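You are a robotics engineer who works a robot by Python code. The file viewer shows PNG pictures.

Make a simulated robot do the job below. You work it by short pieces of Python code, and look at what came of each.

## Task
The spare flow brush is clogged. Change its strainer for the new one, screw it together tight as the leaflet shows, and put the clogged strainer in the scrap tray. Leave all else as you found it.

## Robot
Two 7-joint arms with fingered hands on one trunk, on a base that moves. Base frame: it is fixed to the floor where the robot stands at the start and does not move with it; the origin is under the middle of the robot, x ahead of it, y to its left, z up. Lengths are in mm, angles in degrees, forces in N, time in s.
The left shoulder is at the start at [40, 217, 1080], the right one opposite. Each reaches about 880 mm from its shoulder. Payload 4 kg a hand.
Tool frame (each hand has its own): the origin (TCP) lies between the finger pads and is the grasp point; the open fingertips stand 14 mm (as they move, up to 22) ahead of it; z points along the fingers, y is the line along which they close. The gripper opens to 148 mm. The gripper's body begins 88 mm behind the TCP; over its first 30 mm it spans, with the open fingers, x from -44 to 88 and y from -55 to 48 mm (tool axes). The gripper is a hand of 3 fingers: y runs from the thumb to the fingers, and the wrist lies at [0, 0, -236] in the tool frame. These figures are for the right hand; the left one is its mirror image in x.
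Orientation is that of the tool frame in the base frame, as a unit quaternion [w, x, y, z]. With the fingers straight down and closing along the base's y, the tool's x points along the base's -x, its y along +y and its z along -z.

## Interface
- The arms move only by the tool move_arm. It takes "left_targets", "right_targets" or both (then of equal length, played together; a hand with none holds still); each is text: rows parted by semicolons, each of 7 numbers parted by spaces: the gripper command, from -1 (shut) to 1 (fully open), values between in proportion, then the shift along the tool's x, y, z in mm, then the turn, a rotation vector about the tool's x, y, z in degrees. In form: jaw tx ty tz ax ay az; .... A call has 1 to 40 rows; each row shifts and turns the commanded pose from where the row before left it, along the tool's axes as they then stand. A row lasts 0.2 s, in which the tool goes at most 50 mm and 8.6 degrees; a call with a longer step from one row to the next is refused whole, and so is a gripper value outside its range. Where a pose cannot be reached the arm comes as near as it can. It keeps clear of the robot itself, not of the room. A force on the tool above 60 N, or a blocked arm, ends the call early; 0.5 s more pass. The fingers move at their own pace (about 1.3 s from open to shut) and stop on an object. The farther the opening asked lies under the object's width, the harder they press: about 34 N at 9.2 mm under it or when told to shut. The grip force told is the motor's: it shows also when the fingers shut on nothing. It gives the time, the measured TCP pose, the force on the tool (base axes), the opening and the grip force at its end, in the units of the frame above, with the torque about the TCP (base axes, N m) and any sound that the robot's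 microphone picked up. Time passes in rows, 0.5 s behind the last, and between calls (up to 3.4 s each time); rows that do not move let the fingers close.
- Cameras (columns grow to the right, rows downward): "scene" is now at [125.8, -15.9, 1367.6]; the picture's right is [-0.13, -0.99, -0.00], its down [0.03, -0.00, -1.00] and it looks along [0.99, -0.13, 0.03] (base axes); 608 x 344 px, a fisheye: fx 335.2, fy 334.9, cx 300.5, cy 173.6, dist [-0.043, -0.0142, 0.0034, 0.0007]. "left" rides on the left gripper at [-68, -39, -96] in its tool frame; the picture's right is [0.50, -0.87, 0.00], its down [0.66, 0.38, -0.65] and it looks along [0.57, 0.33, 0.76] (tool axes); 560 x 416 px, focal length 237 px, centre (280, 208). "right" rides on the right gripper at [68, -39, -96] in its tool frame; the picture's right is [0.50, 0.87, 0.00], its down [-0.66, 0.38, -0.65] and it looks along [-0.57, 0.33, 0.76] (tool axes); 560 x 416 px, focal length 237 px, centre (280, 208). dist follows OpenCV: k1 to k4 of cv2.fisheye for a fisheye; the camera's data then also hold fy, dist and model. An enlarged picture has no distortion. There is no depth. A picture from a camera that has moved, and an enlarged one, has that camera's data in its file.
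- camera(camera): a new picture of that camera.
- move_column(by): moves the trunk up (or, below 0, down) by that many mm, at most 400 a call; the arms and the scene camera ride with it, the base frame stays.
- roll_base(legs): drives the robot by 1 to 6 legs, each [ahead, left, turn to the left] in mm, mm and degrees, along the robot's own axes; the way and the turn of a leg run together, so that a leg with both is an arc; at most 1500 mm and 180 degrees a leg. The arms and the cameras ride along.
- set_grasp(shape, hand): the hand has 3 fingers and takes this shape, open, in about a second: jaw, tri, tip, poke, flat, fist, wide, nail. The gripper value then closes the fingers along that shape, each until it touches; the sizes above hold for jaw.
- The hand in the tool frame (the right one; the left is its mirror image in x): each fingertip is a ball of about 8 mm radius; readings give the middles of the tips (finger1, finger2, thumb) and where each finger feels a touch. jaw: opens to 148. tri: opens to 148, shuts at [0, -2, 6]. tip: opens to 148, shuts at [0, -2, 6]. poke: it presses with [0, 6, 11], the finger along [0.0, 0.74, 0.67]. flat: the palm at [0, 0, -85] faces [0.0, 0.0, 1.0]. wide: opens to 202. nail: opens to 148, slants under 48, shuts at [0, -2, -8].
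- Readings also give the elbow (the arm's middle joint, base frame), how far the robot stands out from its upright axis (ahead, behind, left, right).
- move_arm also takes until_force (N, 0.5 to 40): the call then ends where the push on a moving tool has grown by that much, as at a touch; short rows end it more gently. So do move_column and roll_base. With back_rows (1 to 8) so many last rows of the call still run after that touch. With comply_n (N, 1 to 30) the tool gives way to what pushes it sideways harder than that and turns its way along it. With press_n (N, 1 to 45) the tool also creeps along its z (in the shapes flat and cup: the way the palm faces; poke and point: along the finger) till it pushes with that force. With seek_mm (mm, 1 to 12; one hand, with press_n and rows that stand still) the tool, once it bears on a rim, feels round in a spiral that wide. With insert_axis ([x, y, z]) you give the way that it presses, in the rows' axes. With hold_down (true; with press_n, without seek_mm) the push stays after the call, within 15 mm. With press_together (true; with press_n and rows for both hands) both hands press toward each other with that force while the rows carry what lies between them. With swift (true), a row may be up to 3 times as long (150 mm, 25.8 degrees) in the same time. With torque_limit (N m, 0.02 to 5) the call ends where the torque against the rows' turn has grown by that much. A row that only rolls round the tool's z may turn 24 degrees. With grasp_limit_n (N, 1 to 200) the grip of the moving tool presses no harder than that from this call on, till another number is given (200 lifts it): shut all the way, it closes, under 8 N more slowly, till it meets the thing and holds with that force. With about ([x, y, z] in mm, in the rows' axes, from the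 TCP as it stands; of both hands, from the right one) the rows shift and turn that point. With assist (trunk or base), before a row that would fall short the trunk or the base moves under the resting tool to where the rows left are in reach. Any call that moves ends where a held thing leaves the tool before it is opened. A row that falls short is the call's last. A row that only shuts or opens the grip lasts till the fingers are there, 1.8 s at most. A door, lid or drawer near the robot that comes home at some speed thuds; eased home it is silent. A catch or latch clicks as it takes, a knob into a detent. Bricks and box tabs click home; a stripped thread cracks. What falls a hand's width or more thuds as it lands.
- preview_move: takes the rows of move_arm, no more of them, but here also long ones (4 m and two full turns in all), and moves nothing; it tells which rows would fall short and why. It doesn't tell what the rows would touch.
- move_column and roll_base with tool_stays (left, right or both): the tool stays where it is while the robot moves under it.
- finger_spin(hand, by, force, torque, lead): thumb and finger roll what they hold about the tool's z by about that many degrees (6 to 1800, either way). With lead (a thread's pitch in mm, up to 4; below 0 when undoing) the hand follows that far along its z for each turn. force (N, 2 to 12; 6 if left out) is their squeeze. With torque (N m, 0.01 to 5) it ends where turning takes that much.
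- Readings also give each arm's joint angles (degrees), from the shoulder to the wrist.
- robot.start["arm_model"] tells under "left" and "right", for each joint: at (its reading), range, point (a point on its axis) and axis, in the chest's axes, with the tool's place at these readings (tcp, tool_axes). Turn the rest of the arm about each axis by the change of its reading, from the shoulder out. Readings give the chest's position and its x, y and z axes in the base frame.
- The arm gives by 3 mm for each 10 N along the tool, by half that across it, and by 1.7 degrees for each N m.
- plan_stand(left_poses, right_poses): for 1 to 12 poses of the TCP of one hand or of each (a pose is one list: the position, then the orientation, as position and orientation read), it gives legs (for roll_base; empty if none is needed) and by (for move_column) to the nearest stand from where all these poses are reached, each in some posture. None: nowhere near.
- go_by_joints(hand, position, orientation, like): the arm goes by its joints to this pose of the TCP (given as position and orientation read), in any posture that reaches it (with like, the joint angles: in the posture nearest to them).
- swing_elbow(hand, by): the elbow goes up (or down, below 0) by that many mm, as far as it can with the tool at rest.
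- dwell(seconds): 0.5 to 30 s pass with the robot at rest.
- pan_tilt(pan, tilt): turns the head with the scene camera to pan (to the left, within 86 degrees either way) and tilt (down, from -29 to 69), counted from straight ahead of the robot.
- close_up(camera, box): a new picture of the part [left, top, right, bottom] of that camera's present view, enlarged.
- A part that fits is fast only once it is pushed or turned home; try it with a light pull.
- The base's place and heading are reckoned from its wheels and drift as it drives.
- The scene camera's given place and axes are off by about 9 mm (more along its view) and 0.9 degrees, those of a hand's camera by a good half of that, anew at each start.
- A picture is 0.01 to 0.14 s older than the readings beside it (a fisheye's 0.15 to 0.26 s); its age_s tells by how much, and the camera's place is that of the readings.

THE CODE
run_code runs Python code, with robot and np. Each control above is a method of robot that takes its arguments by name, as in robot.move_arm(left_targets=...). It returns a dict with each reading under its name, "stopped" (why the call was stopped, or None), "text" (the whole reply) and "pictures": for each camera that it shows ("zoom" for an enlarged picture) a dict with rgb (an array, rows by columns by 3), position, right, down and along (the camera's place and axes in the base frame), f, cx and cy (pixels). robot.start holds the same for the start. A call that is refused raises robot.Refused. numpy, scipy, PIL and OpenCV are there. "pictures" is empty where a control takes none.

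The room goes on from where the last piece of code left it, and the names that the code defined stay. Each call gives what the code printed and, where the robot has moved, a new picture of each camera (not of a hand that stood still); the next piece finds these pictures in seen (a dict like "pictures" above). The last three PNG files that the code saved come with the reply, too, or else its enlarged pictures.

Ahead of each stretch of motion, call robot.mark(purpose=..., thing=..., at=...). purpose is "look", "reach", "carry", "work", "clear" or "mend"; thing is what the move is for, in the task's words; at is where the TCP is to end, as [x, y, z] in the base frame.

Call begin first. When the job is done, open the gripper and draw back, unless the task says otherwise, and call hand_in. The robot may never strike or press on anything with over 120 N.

Request:
begin()

```text
The code runs in /workdir/runs/start0.
t: 0.0
left_position: [487.1, -43.0, 1141.2]
left_orientation: [-0.001, -0.001, 1.0, 0.001]
left_contact_force: [0.5, -0.3, -0.1]
left_wrist_torque: [0.05, 0.0, -0.02]
left_width: 147.9
left_gripper_force: 0.0
left_shape: jaw
left_fingertips: [[-70.2, 41.2, 5.5], [70.8, 40.9, 6.2], [-0.2, -82.3, 5.7]]
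left_joint angles: [127.4, -0.8, -97.2, 58.4, -100.6, 129.3, -75.5]
left_elbow: [328.6, 183.4, 1299.4]
right_position: [333.1, -363.0, 1124.0]
right_orientation: [-0.001, 0.001, 1.0, 0.0]
right_contact_force: [-0.7, 0.3, 0.6]
right_wrist_torque: [0.03, -0.01, -0.02]
right_width: 147.8
right_gripper_force: 0.0
right_shape: jaw
right_fingertips: [[71.1, 41.1, 6.4], [-71.2, 41.4, 6.1], [0.2, -81.5, 6.2]]
right_joint angles: [-0.8, 134.7, 19.7, 109.1, -77.0, 108.0, 82.8]
right_elbow: [72.6, -470.1, 1343.0]
trunk travel left (down, up): [-250.0, 256.0]
robot x, y, heading: [4.0, -0.2, 0.2]
stands out: [582.0, 276.0, 276.0, 552.0]
chest position: [3.4, -2.0, 1079.3]
chest axes: [[1.0, 0.0, -0.0036], [0.0, 1.0, 0.0018], [0.0036, -0.0018, 1.0]]
head pan, tilt: [-7.6, -2.2]
at 0 s; pictures: scene, right, left
```

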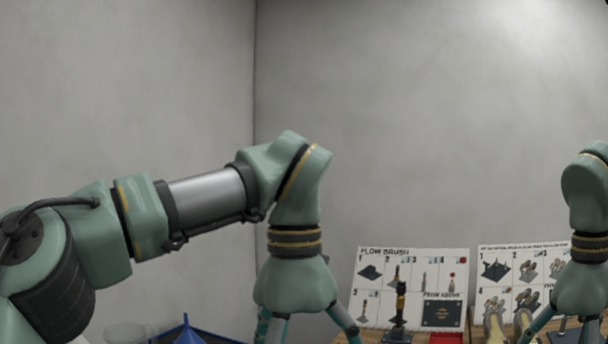

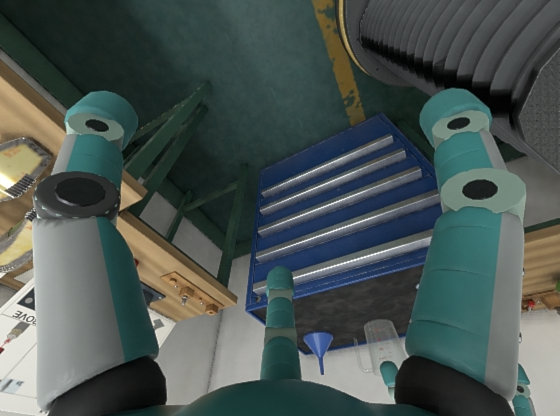

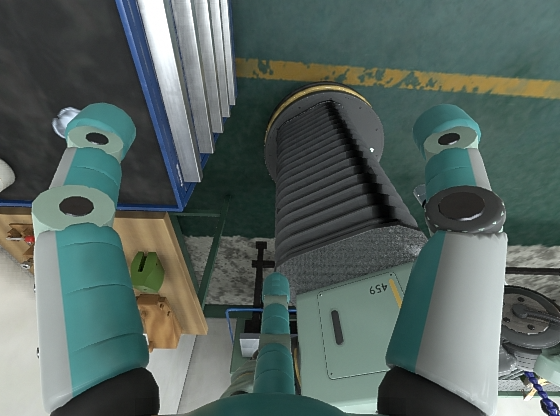

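```python
print(robot.start.keys())
print(robot.start['arm_model'])
robot.mark(purpose="look", thing="the flow brush and its leaflet", at=[333,-363,1124])
r=robot.pan_tilt(pan=-25,tilt=28)
print(r['text'])
print({k:(v if k!='rgb' else v.shape) for k,v in robot.start['pictures']['scene'].items()})
```

```text
dict_keys(['stopped', 'text', 't', 'left_position', 'left_orientation', 'left_contact_force', 'left_wrist_torque', 'left_width', 'left_gripper_force', 'left_shape', 'left_fingertips', 'left_joint angles', 'left_elbow', 'right_position', 'right_orientation', 'right_contact_force', 'right_wrist_torque', 'right_width', 'right_gripper_force', 'right_shape', 'right_fingertips', 'right_joint angles', 'right_elbow', 'trunk travel left (down, up)', 'robot x, y, heading', 'stands out', 'chest position', 'chest axes', 'head pan, tilt', 'pictures', 'arm_model'])
{'left': {'at': [127.38, -0.8, -97.2, 58.41, -100.56, 129.3, -75.49], 'range': [[-66.0, 170.0], [-23.0, 147.0], [-147.0, 147.0], [2.0, 144.0], [-164.0, 164.0], [-164.0, 164.0], [-172.0, 172.0]], 'point': [[36.1, 148.3, 0.7], [36.1, 218.5, 0.6], [123.0, 217.1, 67.4], [327.5, 183.9, 220.1], [388.6, 123.5, 257.8], [477.5, -37.4, 301.1], [477.8, -37.5, 246.1]], 'axis': [[0.0, -1.0, 0.0018], [-0.6099, 0.0014, 0.7925], [-0.7924, 0.0129, -0.6099], [0.6065, 0.1239, -0.7854], [-0.4708, 0.852, -0.2292], [0.2137, 0.8395, 0.4995], [-0.0054, 0.0022, 1.0]], 'slides': [False, False, False, False, False, False, False], 'tcp': [478.8, -37.9, 65.4], 'tool_axes': [[-1.0, -0.0008, -0.0054], [-0.0008, 1.0, -0.0022], [0.0054, -0.0022, -1.0]]}, 'right': {'at': [-0.78, 134.72, 19.7, 109.08, -76.99, 107.95, 82.76], 'range': [[-66.0, 170.0], [-23.0, 147.0], [-147.0, 147.0], [2.0, 144.0], [-164.0, 164.0], [-164.0, 164.0], [-172.0, 172.0]], 'point':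 [[36.1, -144.5, 1.2], [36.1, -214.6, 1.3], [36.9, -292.3, 78.6], [67.1, -466.5, 265.7], [155.7, -443.8, 286.8], [323.7, -357.6, 284.2], [324.1, -357.7, 229.2]], 'axis': [[0.0, -1.0, 0.0018], [-0.9999, 0.0, 0.0101], [0.0071, -0.7093, 0.7049], [-0.3303, 0.6637, 0.6711], [0.8897, 0.4564, -0.0135], [0.1146, 0.8576, -0.5014], [0.0074, -0.0024, -1.0]], 'slides': [False, False, False, False, False, False, False], 'tcp': [325.4, -358.1, 48.5], 'tool_axes': [[-1.0, 0.002, -0.0074], [0.0021, 1.0, -0.0023], [0.0074, -0.0024, -1.0]]}}
t: 1.4
left_position: [486.8, -43.1, 1141.1]
left_orientation: [-0.002, -0.001, 1.0, 0.001]
left_contact_force: [0.3, 0.1, -0.1]
left_wrist_torque: [0.01, 0.03, 0.01]
left_width: 147.9
left_gripper_force: 0.0
left_shape: jaw
left_fingertips: [[-70.2, 41.2, 5.5], [70.8, 40.9, 6.2], [-0.2, -82.3, 5.7]]
left_joint angles: [127.4, -0.8, -97.2, 58.4, -100.5, 129.4, -75.5]
left_elbow: [329.6, 179.8, 1299.9]
right_position: [332.9, -362.8, 1124.1]
right_orientation: [-0.001, 0.001, 1.0, 0.0]
right_contact_force: [-0.4, 1.1, -0.8]
right_wrist_torque: [-0.03, 0.02, -0.03]
right_width: 147.8
right_gripper_force: 0.1
right_shape: jaw
right_fingertips: [[71.1, 41.1, 6.4], [-71.2, 41.4, 6.1], [0.2, -81.5, 6.2]]
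right_joint angles: [-0.8, 134.7, 19.7, 109.1, -76.9, 108.0, 82.7]
right_elbow: [72.6, -470.1, 1343.0]
trunk travel left (down, up): [-250.0, 256.0]
robot x, y, heading: [4.0, -0.2, 0.2]
stands out: [582.0, 276.0, 276.0, 552.0]
chest position: [3.4, -2.0, 1079.3]
chest axes: [[1.0, 0.0, -0.0036], [0.0, 1.0, 0.0018], [0.0036, -0.0018, 1.0]]
head pan, tilt: [-24.9, 27.9]
{'position': array([ 125.8,  -15.9, 1367.6]), 'right': array([-0.1321, -0.9912, -0.0013]), 'down': array([ 0.0339, -0.0032, -0.9994]), 'along': array([ 0.9907, -0.1321,  0.0341]), 'f': 335.2, 'cx': 300.5, 'cy': 173.6, 'fy': 334.9, 'dist': array([-0.043 , -0.0142,  0.0034,  0.0007]), 'model': 'fisheye', 'age_s': 0.19, 'rgb': (344, 608, 3)}
at 1 s; pictures: scene
```

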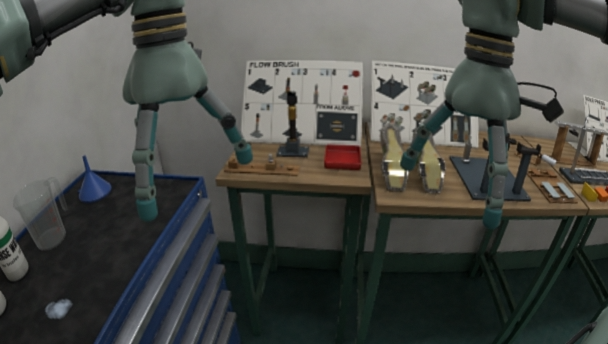

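```python
from PIL import Image
import cv2
def save(p,name,scale=1):
    im=Image.fromarray(p['rgb'])
    if scale!=1: im=im.resize((int(im.width*scale),int(im.height*scale)),Image.LANCZOS)
    im.save(name)
def zoom(cam,box,name,scale=1):
    r=robot.close_up(camera=cam,box=box)
    p=r['pictures']['zoom']
    save(p,name,scale)
    return p
z1=zoom('scene',[235,52,372,150],'z1.png')
z2=zoom('scene',[215,115,372,200],'z2.png')
print({k:(v if k!='rgb' else v.shape) for k,v in z1.items()})
```

```text
{'position': array([ 117.7,  -45.6, 1312.7]), 'right': array([-4.216e-01, -9.068e-01, -1.000e-04]), 'down': array([-0.4279,  0.199 , -0.8817]), 'along': array([ 0.7995, -0.3716, -0.4719]), 'f': 1388.6, 'cx': 290.1, 'cy': 623.3, 'age_s': 0.208, 'rgb': (608, 608, 3)}
at 1 s; pictures: z1.png, z2.png
```

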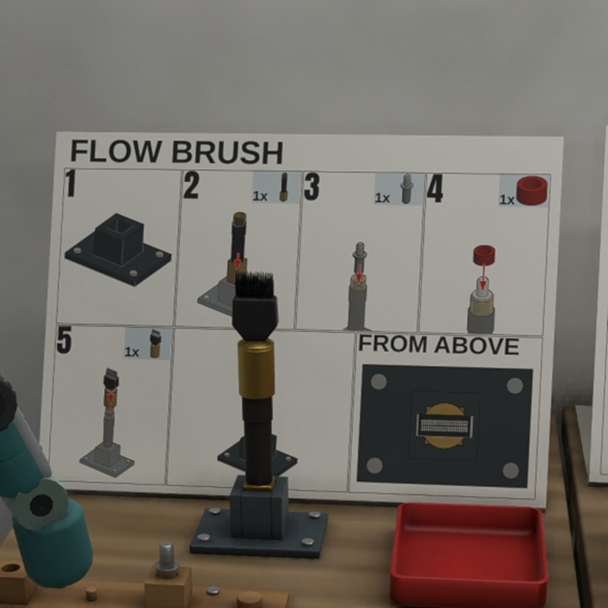

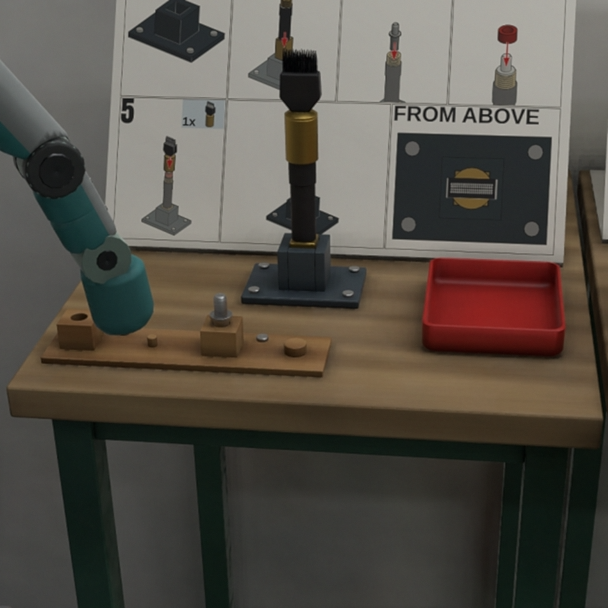

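```python
z=zoom('scene',[272,66,362,112],'z1.png',1.5)
z=zoom('scene',[240,100,310,160],'z2.png',1.5)
z=zoom('scene',[220,140,310,185],'z3.png',1.5)
```

```text
at 1 s; pictures: z1.png, z2.png, z3.png
```

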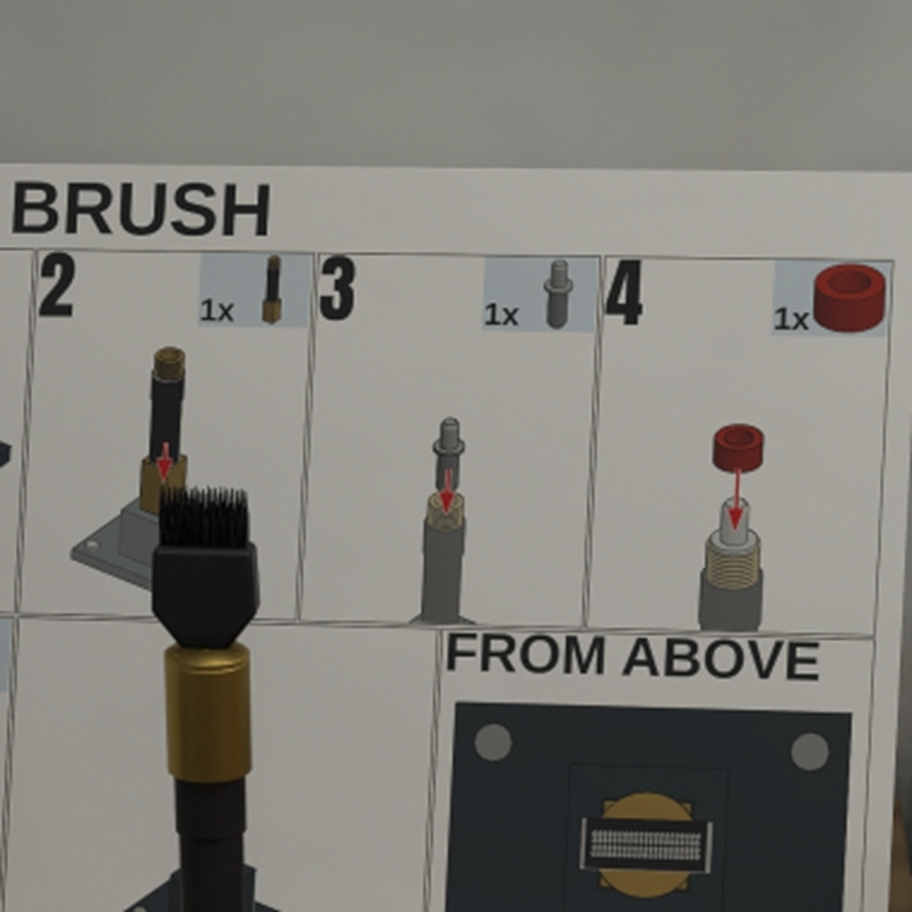

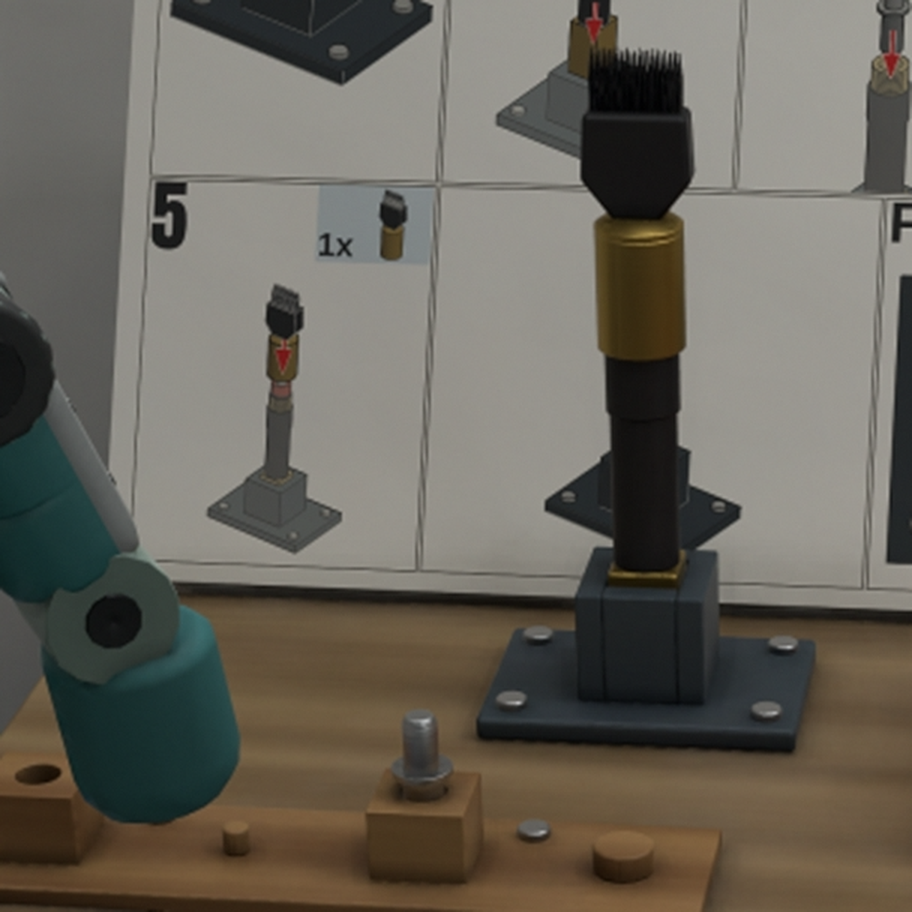

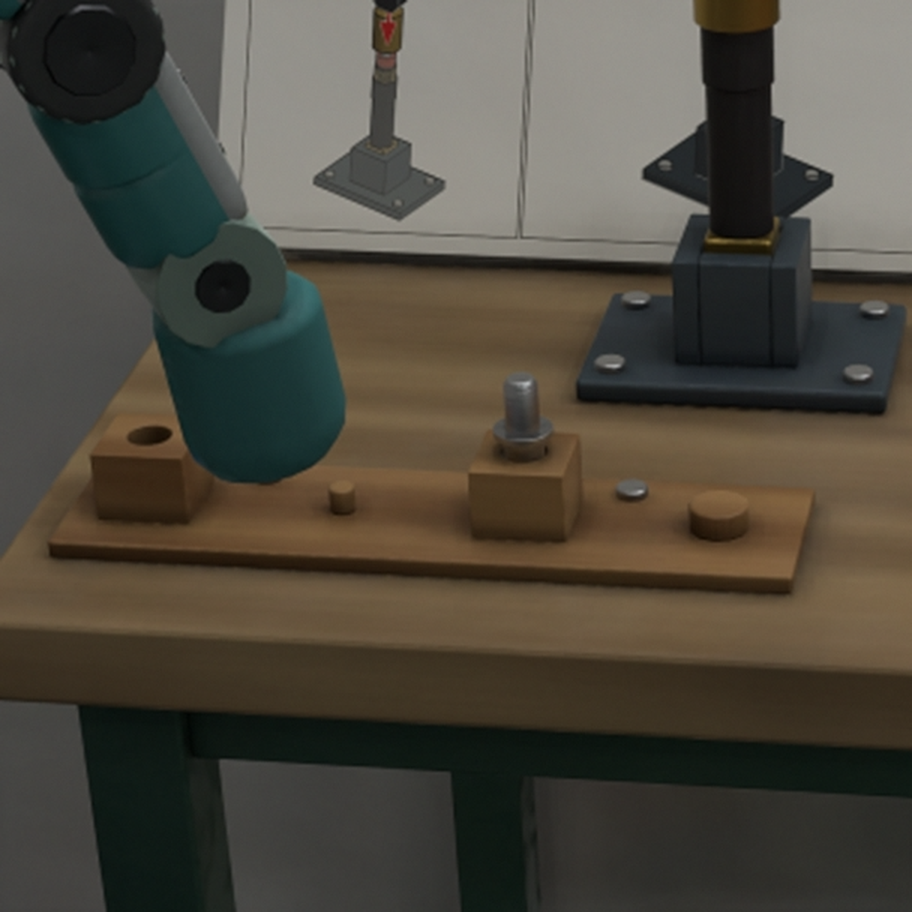

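```python
from scipy.spatial.transform import Rotation as Rot
np.set_printoptions(precision=1,suppress=True,linewidth=160)
def ray(p,u,v):
    if p.get('model')=='fisheye':
        K=np.array([[p['f'],0,p['cx']],[0,p['fy'],p['cy']],[0,0,1.]])
        q=cv2.fisheye.undistortPoints(np.array([[[u,v]]],float),K,np.array(p['dist'],float).reshape(4,1))[0,0]
        x,y=q
    else:
        x=(u-p['cx'])/p['f']; y=(v-p['cy'])/p['f']
    d=x*np.array(p['right'])+y*np.array(p['down'])+np.array(p['along'])
    return np.array(p['position'],float),d/np.linalg.norm(d)
def proj(p,X):
    d=np.array(X,float)-p['position']
    c=np.array([d@p['right'],d@p['down'],d@p['along']])
    if p.get('model')=='fisheye':
        K=np.array([[p['f'],0,p['cx']],[0,p['fy'],p['cy']],[0,0,1.]])
        return cv2.fisheye.distortPoints(np.array([[c[:2]/c[2]]]),K,np.array(p['dist'],float).reshape(4,1))[0,0]
    return np.array([p['cx']+p['f']*c[0]/c[2],p['cy']+p['f']*c[1]/c[2]])
def tri(*rays):
    A=np.zeros((3,3));b=np.zeros(3)
    for o,d in rays:
        M=np.eye(3)-np.outer(d,d);A+=M;b+=M@o
    X=np.linalg.solve(A,b)
    return X,[round(float(np.linalg.norm(np.cross(X-o,d))),1) for o,d in rays]
def onz(p,u,v,z):
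    o,d=ray(p,u,v);return o+d*(z-o[2])/d[2]
S1=zoom('scene',[215,115,372,200],'z1.png',1)
S1b=zoom('scene',[220,140,310,185],'z3.png',1)
R1=zoom('right',[140,250,240,330],'z2.png',1)
print({k:(v if k!='rgb' else v.shape) for k,v in R1.items()})
```

```text
{'position': array([ 266.4, -401.1, 1219.3]), 'right': array([-0.5,  0.9,  0. ]), 'down': array([0.7, 0.4, 0.7]), 'along': array([ 0.6,  0.3, -0.8]), 'f': 1230.4, 'cx': 748.0, 'cy': -218.4, 'age_s': 0.121, 'rgb': (416, 560, 3)}
at 1 s; pictures: z1.png, z3.png, z2.png
```

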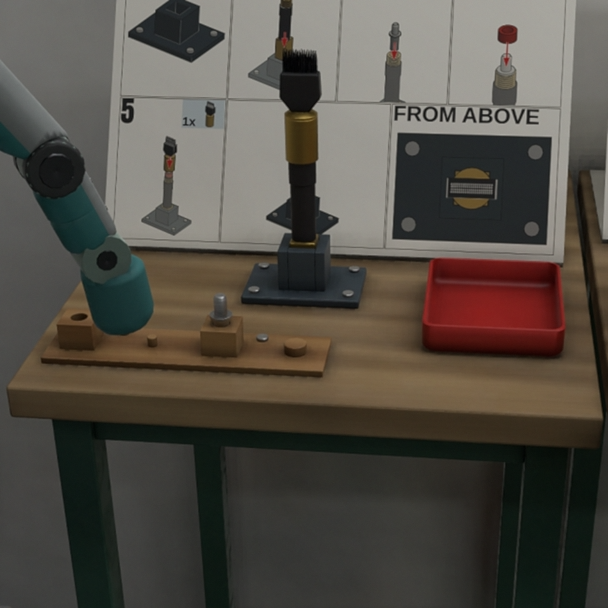

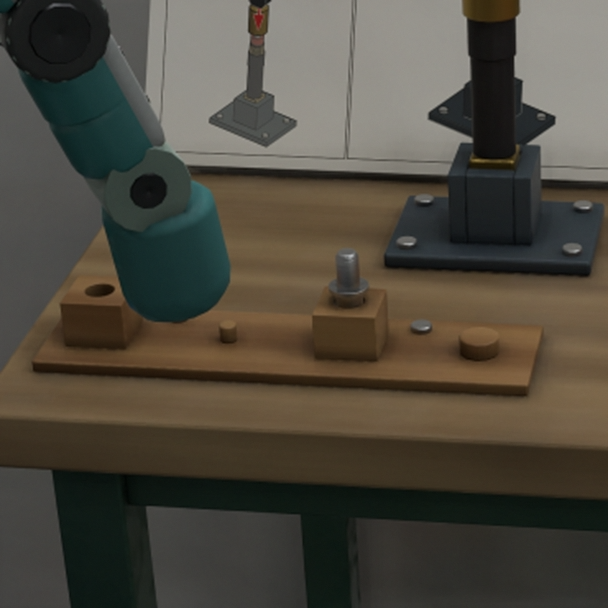

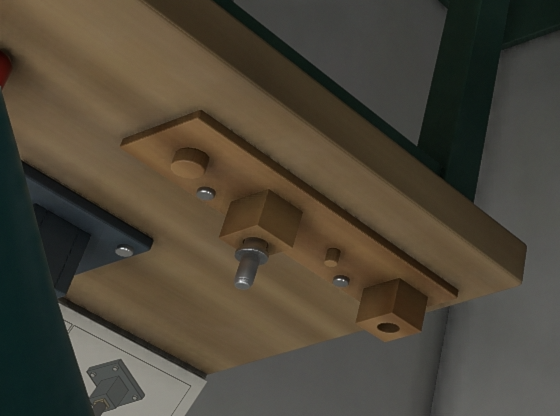

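```python
np.set_printoptions(precision=2,suppress=True,linewidth=160)
for n,a,b in [('strainer top',(346,254),(243,286)),('hole',(99,290),(388,328)),('big peg',(479,335),(187,169)),('small peg',(228,324),(331,262)),('screw',(421,326),(205,193)),('board FR',(528,389),(198,117)),('board BR',(543,326),(122,145)),('board FL',(34,366),(457,296)),('stand screw FL',(406,241),(124,251))]:
    print(n,*tri(ray(S1b,*a),ray(R1,*b)))
print('table FL',*tri(ray(S1,9,386),ray(R1,522,282)))
for n,a in [('tFL',(9,386)),('tFR',(600,415)),('tBL',(110,245)),('tray FL',(424,350)),('tray FR',(560,355))]:
    print(n,onz(S1,*a,830))
```

```text
strainer top [ 909.99 -323.07  920.45] [3.7, 3.7]
hole [ 971.16 -231.93  895.49] [3.7, 3.7]
big peg [ 878.78 -369.78  886.34] [4.3, 4.3]
small peg [ 938.81 -278.6   883.49] [4.2, 4.2]
screw [ 909.37 -355.65  879.57] [4.3, 4.3]
board FR [ 842.01 -375.47  878.46] [3.2, 3.2]
board BR [ 884.28 -402.17  880.62] [4.8, 4.8]
board FL [ 960.2  -198.56  872.26] [2.9, 2.9]
stand screw FL [ 986.92 -379.69  882.28] [4.9, 4.9]
table FL [ 935.9  -168.66  867.92] [3.8, 3.8]
tFL [1014.32 -180.21  830.  ]
tFR [ 779.24 -577.86  830.  ]
tBL [1261.84 -333.82  830.  ]
tray FL [ 930.17 -508.12  830.  ]
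tray FR [ 874.67 -606.07  830.  ]
at 1 s; pictures: none, as the robot has not moved
```

```python
S0=robot.camera(camera='scene')['pictures']['scene']
R0=robot.camera(camera='right')['pictures']['right']
L0=robot.camera(camera='left')['pictures']['left']
save(S0,'s.png',2);save(R0,'r.png',2);save(L0,'l.png',2)
```

```text
at 1 s; pictures: s.png, r.png, l.png
```

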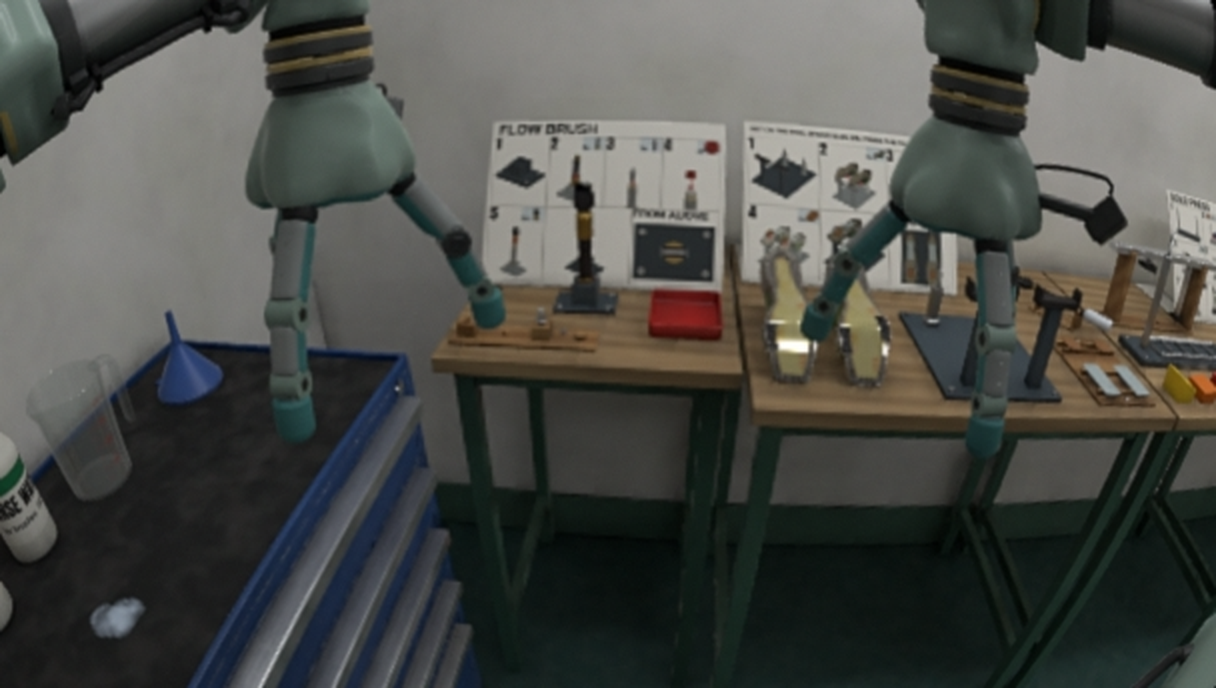

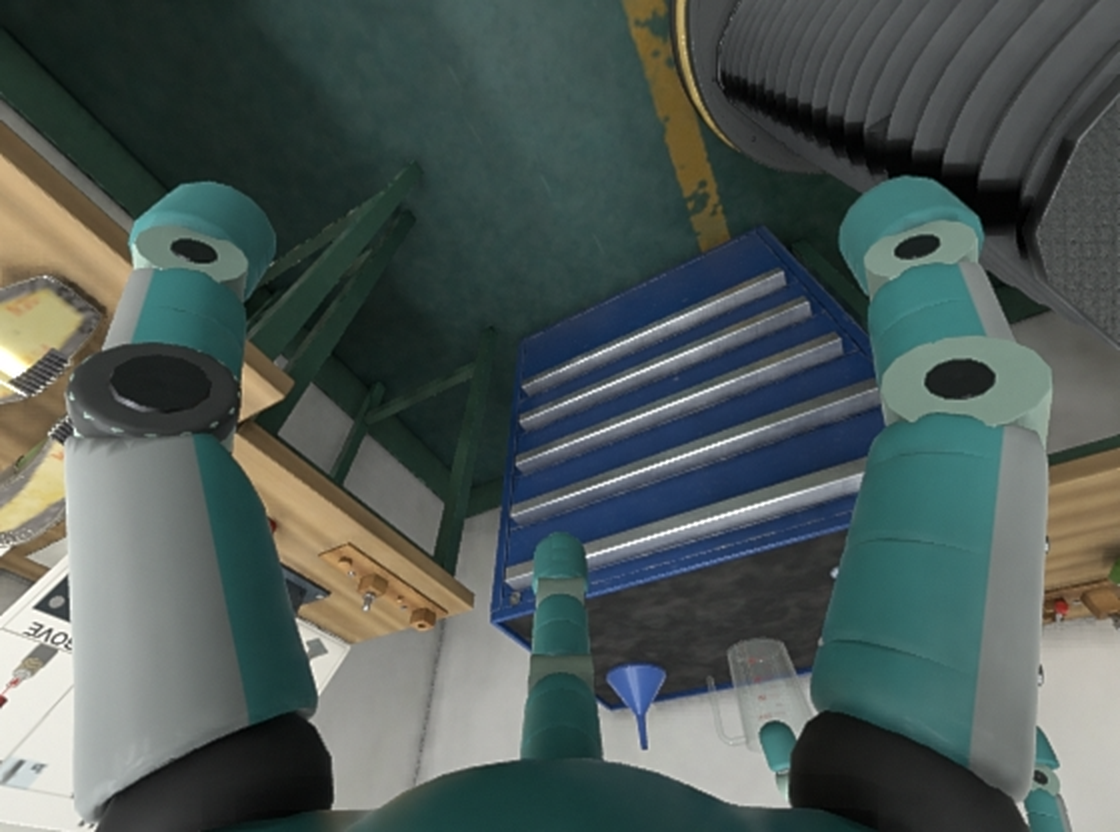

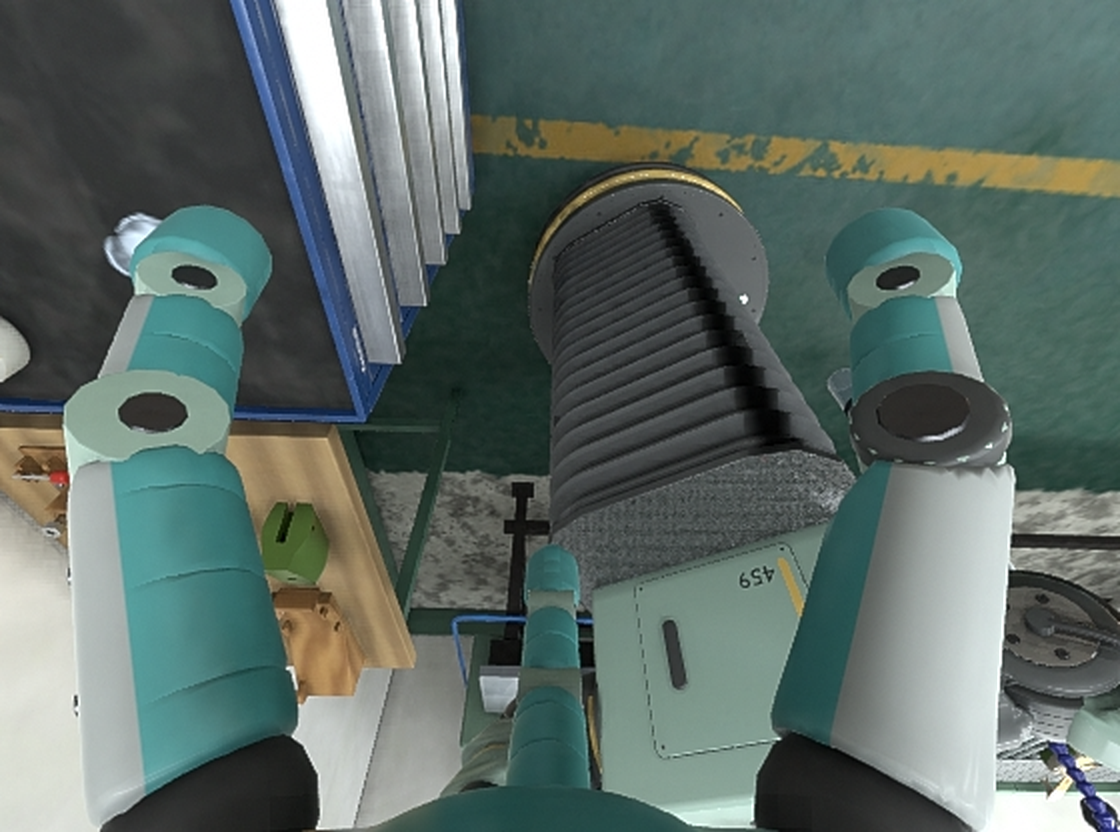

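```python
print('cab top far',*tri(ray(S0,405/2,354/2),ray(R0,492/2,622/2)))
print('cab bottom far',onz(R0,522/2,338/2,0),'near',onz(R0,762/2,226/2,0))
print('cab top near (L)',onz(L0,362/2,418/2,890),onz(L0,240/2,0/2,890))
print('handle',*tri(ray(S0,420/2,400/2),ray(R0,506/2,580/2)))
print('legs',onz(R0,490/2,328/2,0),onz(R0,410/2,212/2,0),onz(R0,416/2,165/2,0))
for n,a in [('tFL',(9,386)),('tFR',(600,415)),('tBL',(110,245)),('tray FL',(424,350)),('tray FR',(560,355)),('plate FL',(241,303)),('plate FR',(359,308))]:
    print(n,onz(S1,*a,868))
print('table2 FL',onz(S0,752/2,412/2,868),onz(S0,1172/2,418/2,868))
c=[onz(S1,*a,882) for a in [(254,289),(348,293),(264,266),(355,269)]];print(c,np.mean(c,0))
Bc=np.mean(c,0)
def zat(p,u,v,xy):
    o,d=ray(p,u,v);t=((np.array(xy[:2])-o[:2])@d[:2])/(d[:2]@d[:2]);return o+t*d
for n,a in [('top',(300,52)),('headtop',(300,73)),('brass top',(301,114)),('brass bot',(302,160)),('socket top',(304,241))]:
    print(n,zat(S1,*a,Bc))
```

```text
cab top far [ 946.2  -131.46  876.05] [4.0, 4.0]
cab bottom far [ 968.23 -124.47    0.  ] near [373.06 253.2    0.  ]
cab top near (L) [386.3  237.95 890.  ] [642.81  70.26 890.  ]
handle [ 893.74 -136.42  831.27] [2.8, 2.8]
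legs [ 984.7  -221.23    0.  ] [ 783.96 -529.23    0.  ] [ 674.55 -550.87    0.  ]
tFL [ 943.74 -169.62  868.  ]
tFR [ 727.16 -535.96  868.  ]
tBL [1171.77 -311.13  868.  ]
tray FL [ 866.21 -471.71  868.  ]
tray FR [ 815.08 -561.95  868.  ]
plate FL [1004.79 -374.76  868.  ]
plate FR [ 954.84 -459.29  868.  ]
table2 FL [ 642.51 -491.65  868.  ] [  272.36 -1117.5    868.  ]
[array([ 997.53, -383.9 ,  882.  ]), array([ 957.86, -450.61,  882.  ]), array([1037.78, -409.2 ,  882.  ]), array([ 999.21, -477.01,  882.  ])] [ 998.09 -430.18  882.  ]
top [ 998.91 -428.29 1071.89]
headtop [ 998.99 -428.11 1055.7 ]
brass top [ 998.83 -428.47 1023.33]
brass bot [ 998.69 -428.8   985.77]
socket top [ 998.35 -429.59  916.23]
at 1 s; pictures: none, as the robot has not moved
```

```python
def show(r,hands=('left','right')):
    print('t',r['t'],'stopped',r['stopped'])
    for h in hands:
        print(h,'pos',np.array(r[h+'_position']),'q',r[h+'_orientation'],'F',r[h+'_contact_force'],'T',r[h+'_wrist_torque'],'w',r[h+'_width'],'g',r[h+'_gripper_force'])
        print('   j',r[h+'_joint angles'],'elbow',r[h+'_elbow'],'tips',r[h+'_fingertips'])
    known=('t:','left_p','left_o','left_c','left_w','left_g','left_s','left_fingertips','left_j','left_e','right_p','right_o','right_c','right_w','right_g','right_s','right_fingertips','right_j','right_e','trunk travel','stands out','chest axes','head pan')
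    for l in r['text'].split('\n'):
        if not l.startswith(known): print('  ',l)
robot.mark(purpose="reach", thing="the flow brush", at=[900,-455,1221])
r=robot.move_column(by=80)
r=robot.roll_base(legs=[[141,-50,-19.7],[362,-62,0]])
show(r)
r=robot.pan_tilt(pan=2,tilt=40)
last=r
```

```text
t 7.1 stopped None
left pos [ 887.4 -452.1 1219.7] q [-0.003, 0.169, 0.986, 0.003] F [-0.1, 0.8, -1.1] T [0.0, 0.0, 0.01] w 147.9 g 0.1
   j [127.8, -1.1, -97.9, 57.7, -100.1, 129.6, -76.2] elbow [811.3, -192.5, 1373.3] tips [[-70.2, 41.2, 5.5], [70.8, 40.9, 6.2], [-0.2, -82.3, 5.7]]
right pos [ 635.1 -703.2 1202.9] q [-0.001, 0.171, 0.985, 0.002] F [-0.3, 1.0, -0.2] T [0.01, -0.02, 0.01] w 147.8 g 0.1
   j [-0.7, 135.1, 19.5, 108.5, -76.7, 108.2, 82.2] elbow [352.3, -711.9, 1422.8] tips [[71.1, 41.1, 6.4], [-71.2, 41.4, 6.1], [0.2, -81.5, 6.2]]
   robot x, y, heading: [441.9, -248.6, -19.7]
   chest position: [444.6, -253.1, 1155.8]
at 8 s; pictures: scene, right, left
```

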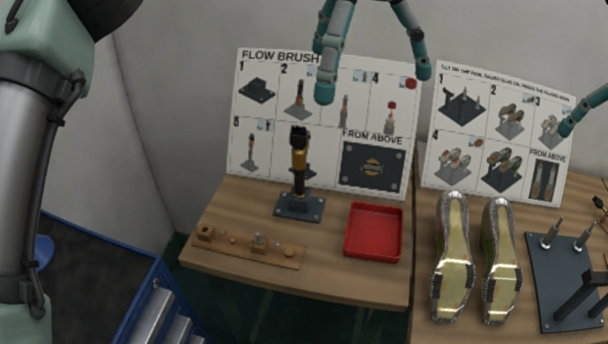

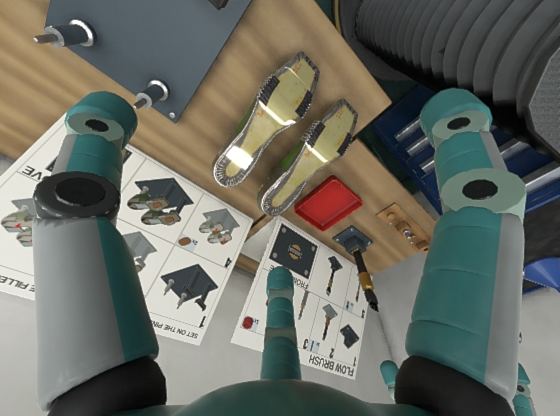

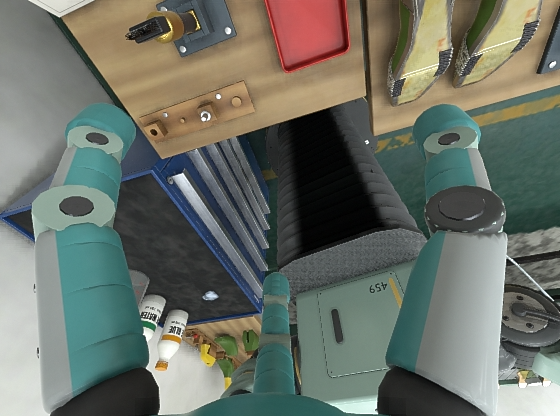

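```python
SA=zoom('scene',[250,122,350,228],'sa.png',1.5)
SB=zoom('scene',[188,195,310,290],'sb.png',1.5)
LA=zoom('left',[120,0,250,70],'la.png',2)
LB=zoom('left',[130,65,260,155],'lb.png',2)
RA=zoom('right',[310,215,410,315],'ra.png',2)
RB=zoom('right',[355,195,440,260],'rb.png',2)
zoom('scene',[225,40,425,205],'leaf.png',1.5)
for n in ['leaf.png','sa.png','sb.png']: Image.open(n).save('o_'+n)
```

```text
at 8 s; pictures: o_leaf.png, o_sa.png, o_sb.png
```

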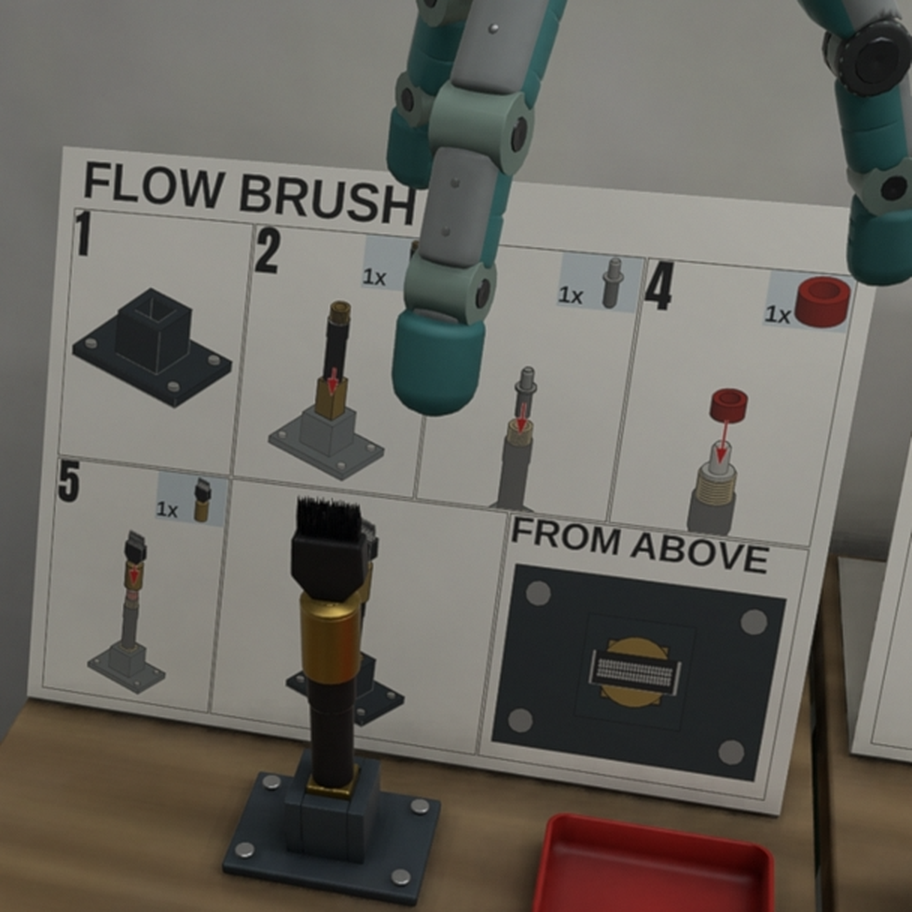

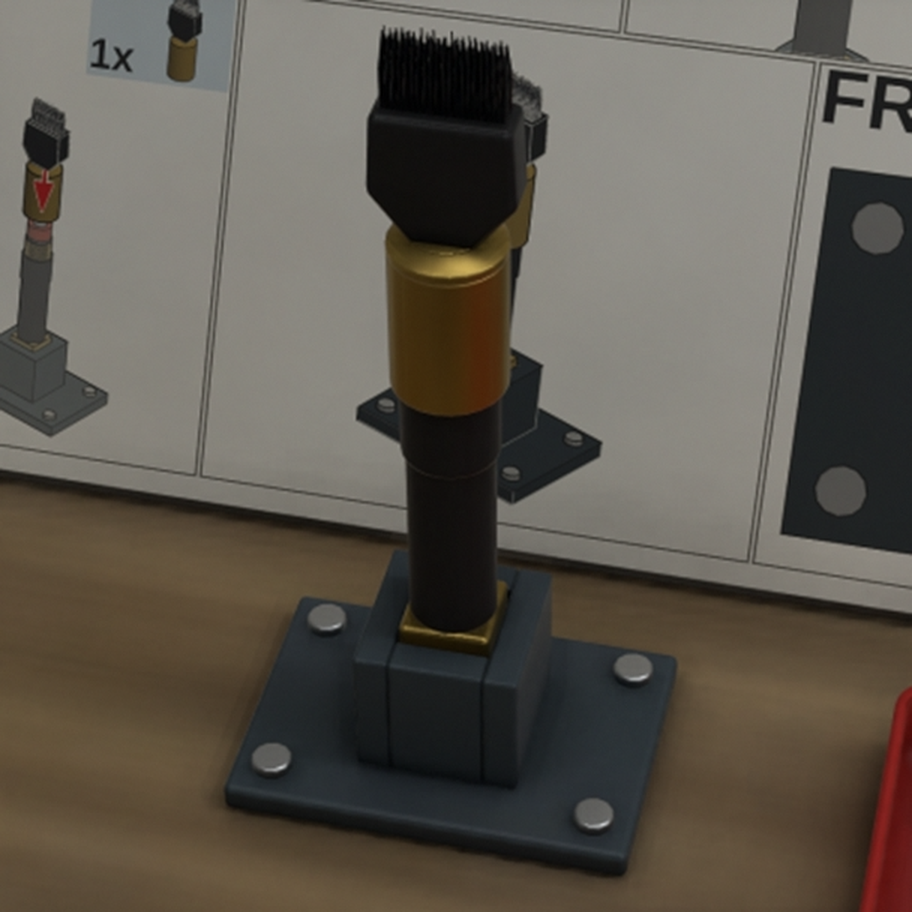

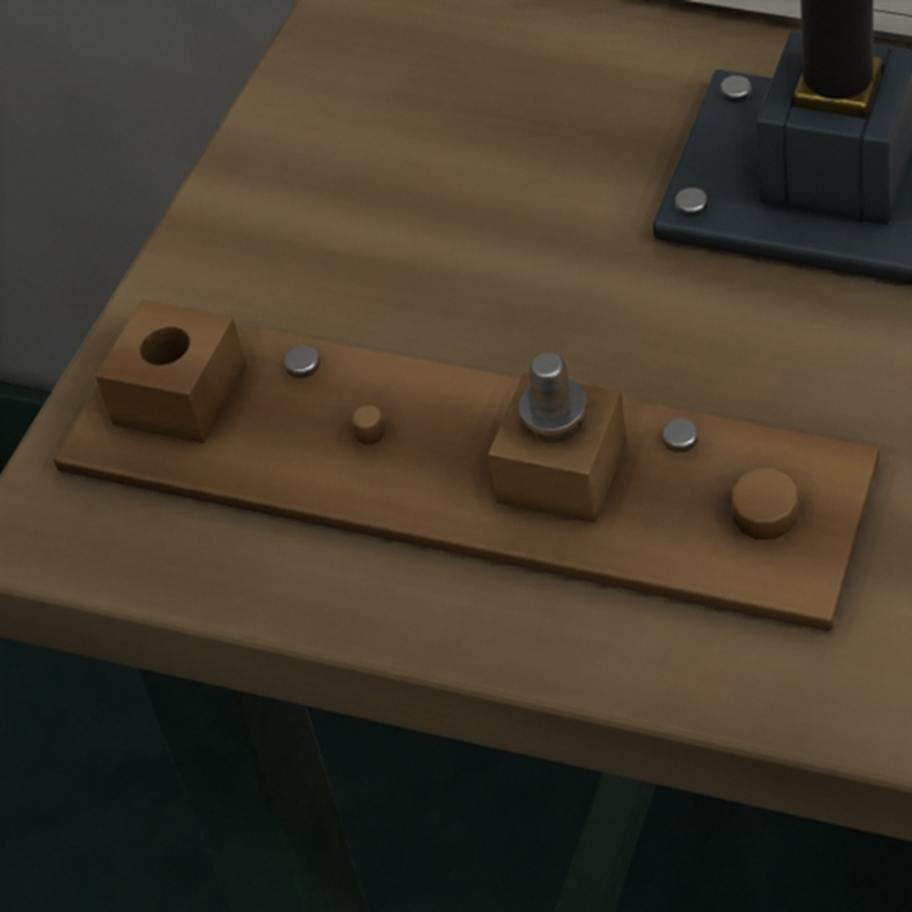

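```python
for n in ['la.png','lb.png','ra.png']: Image.open(n).save('o_'+n)
```

```text
at 8 s; pictures: o_la.png, o_lb.png, o_ra.png
```

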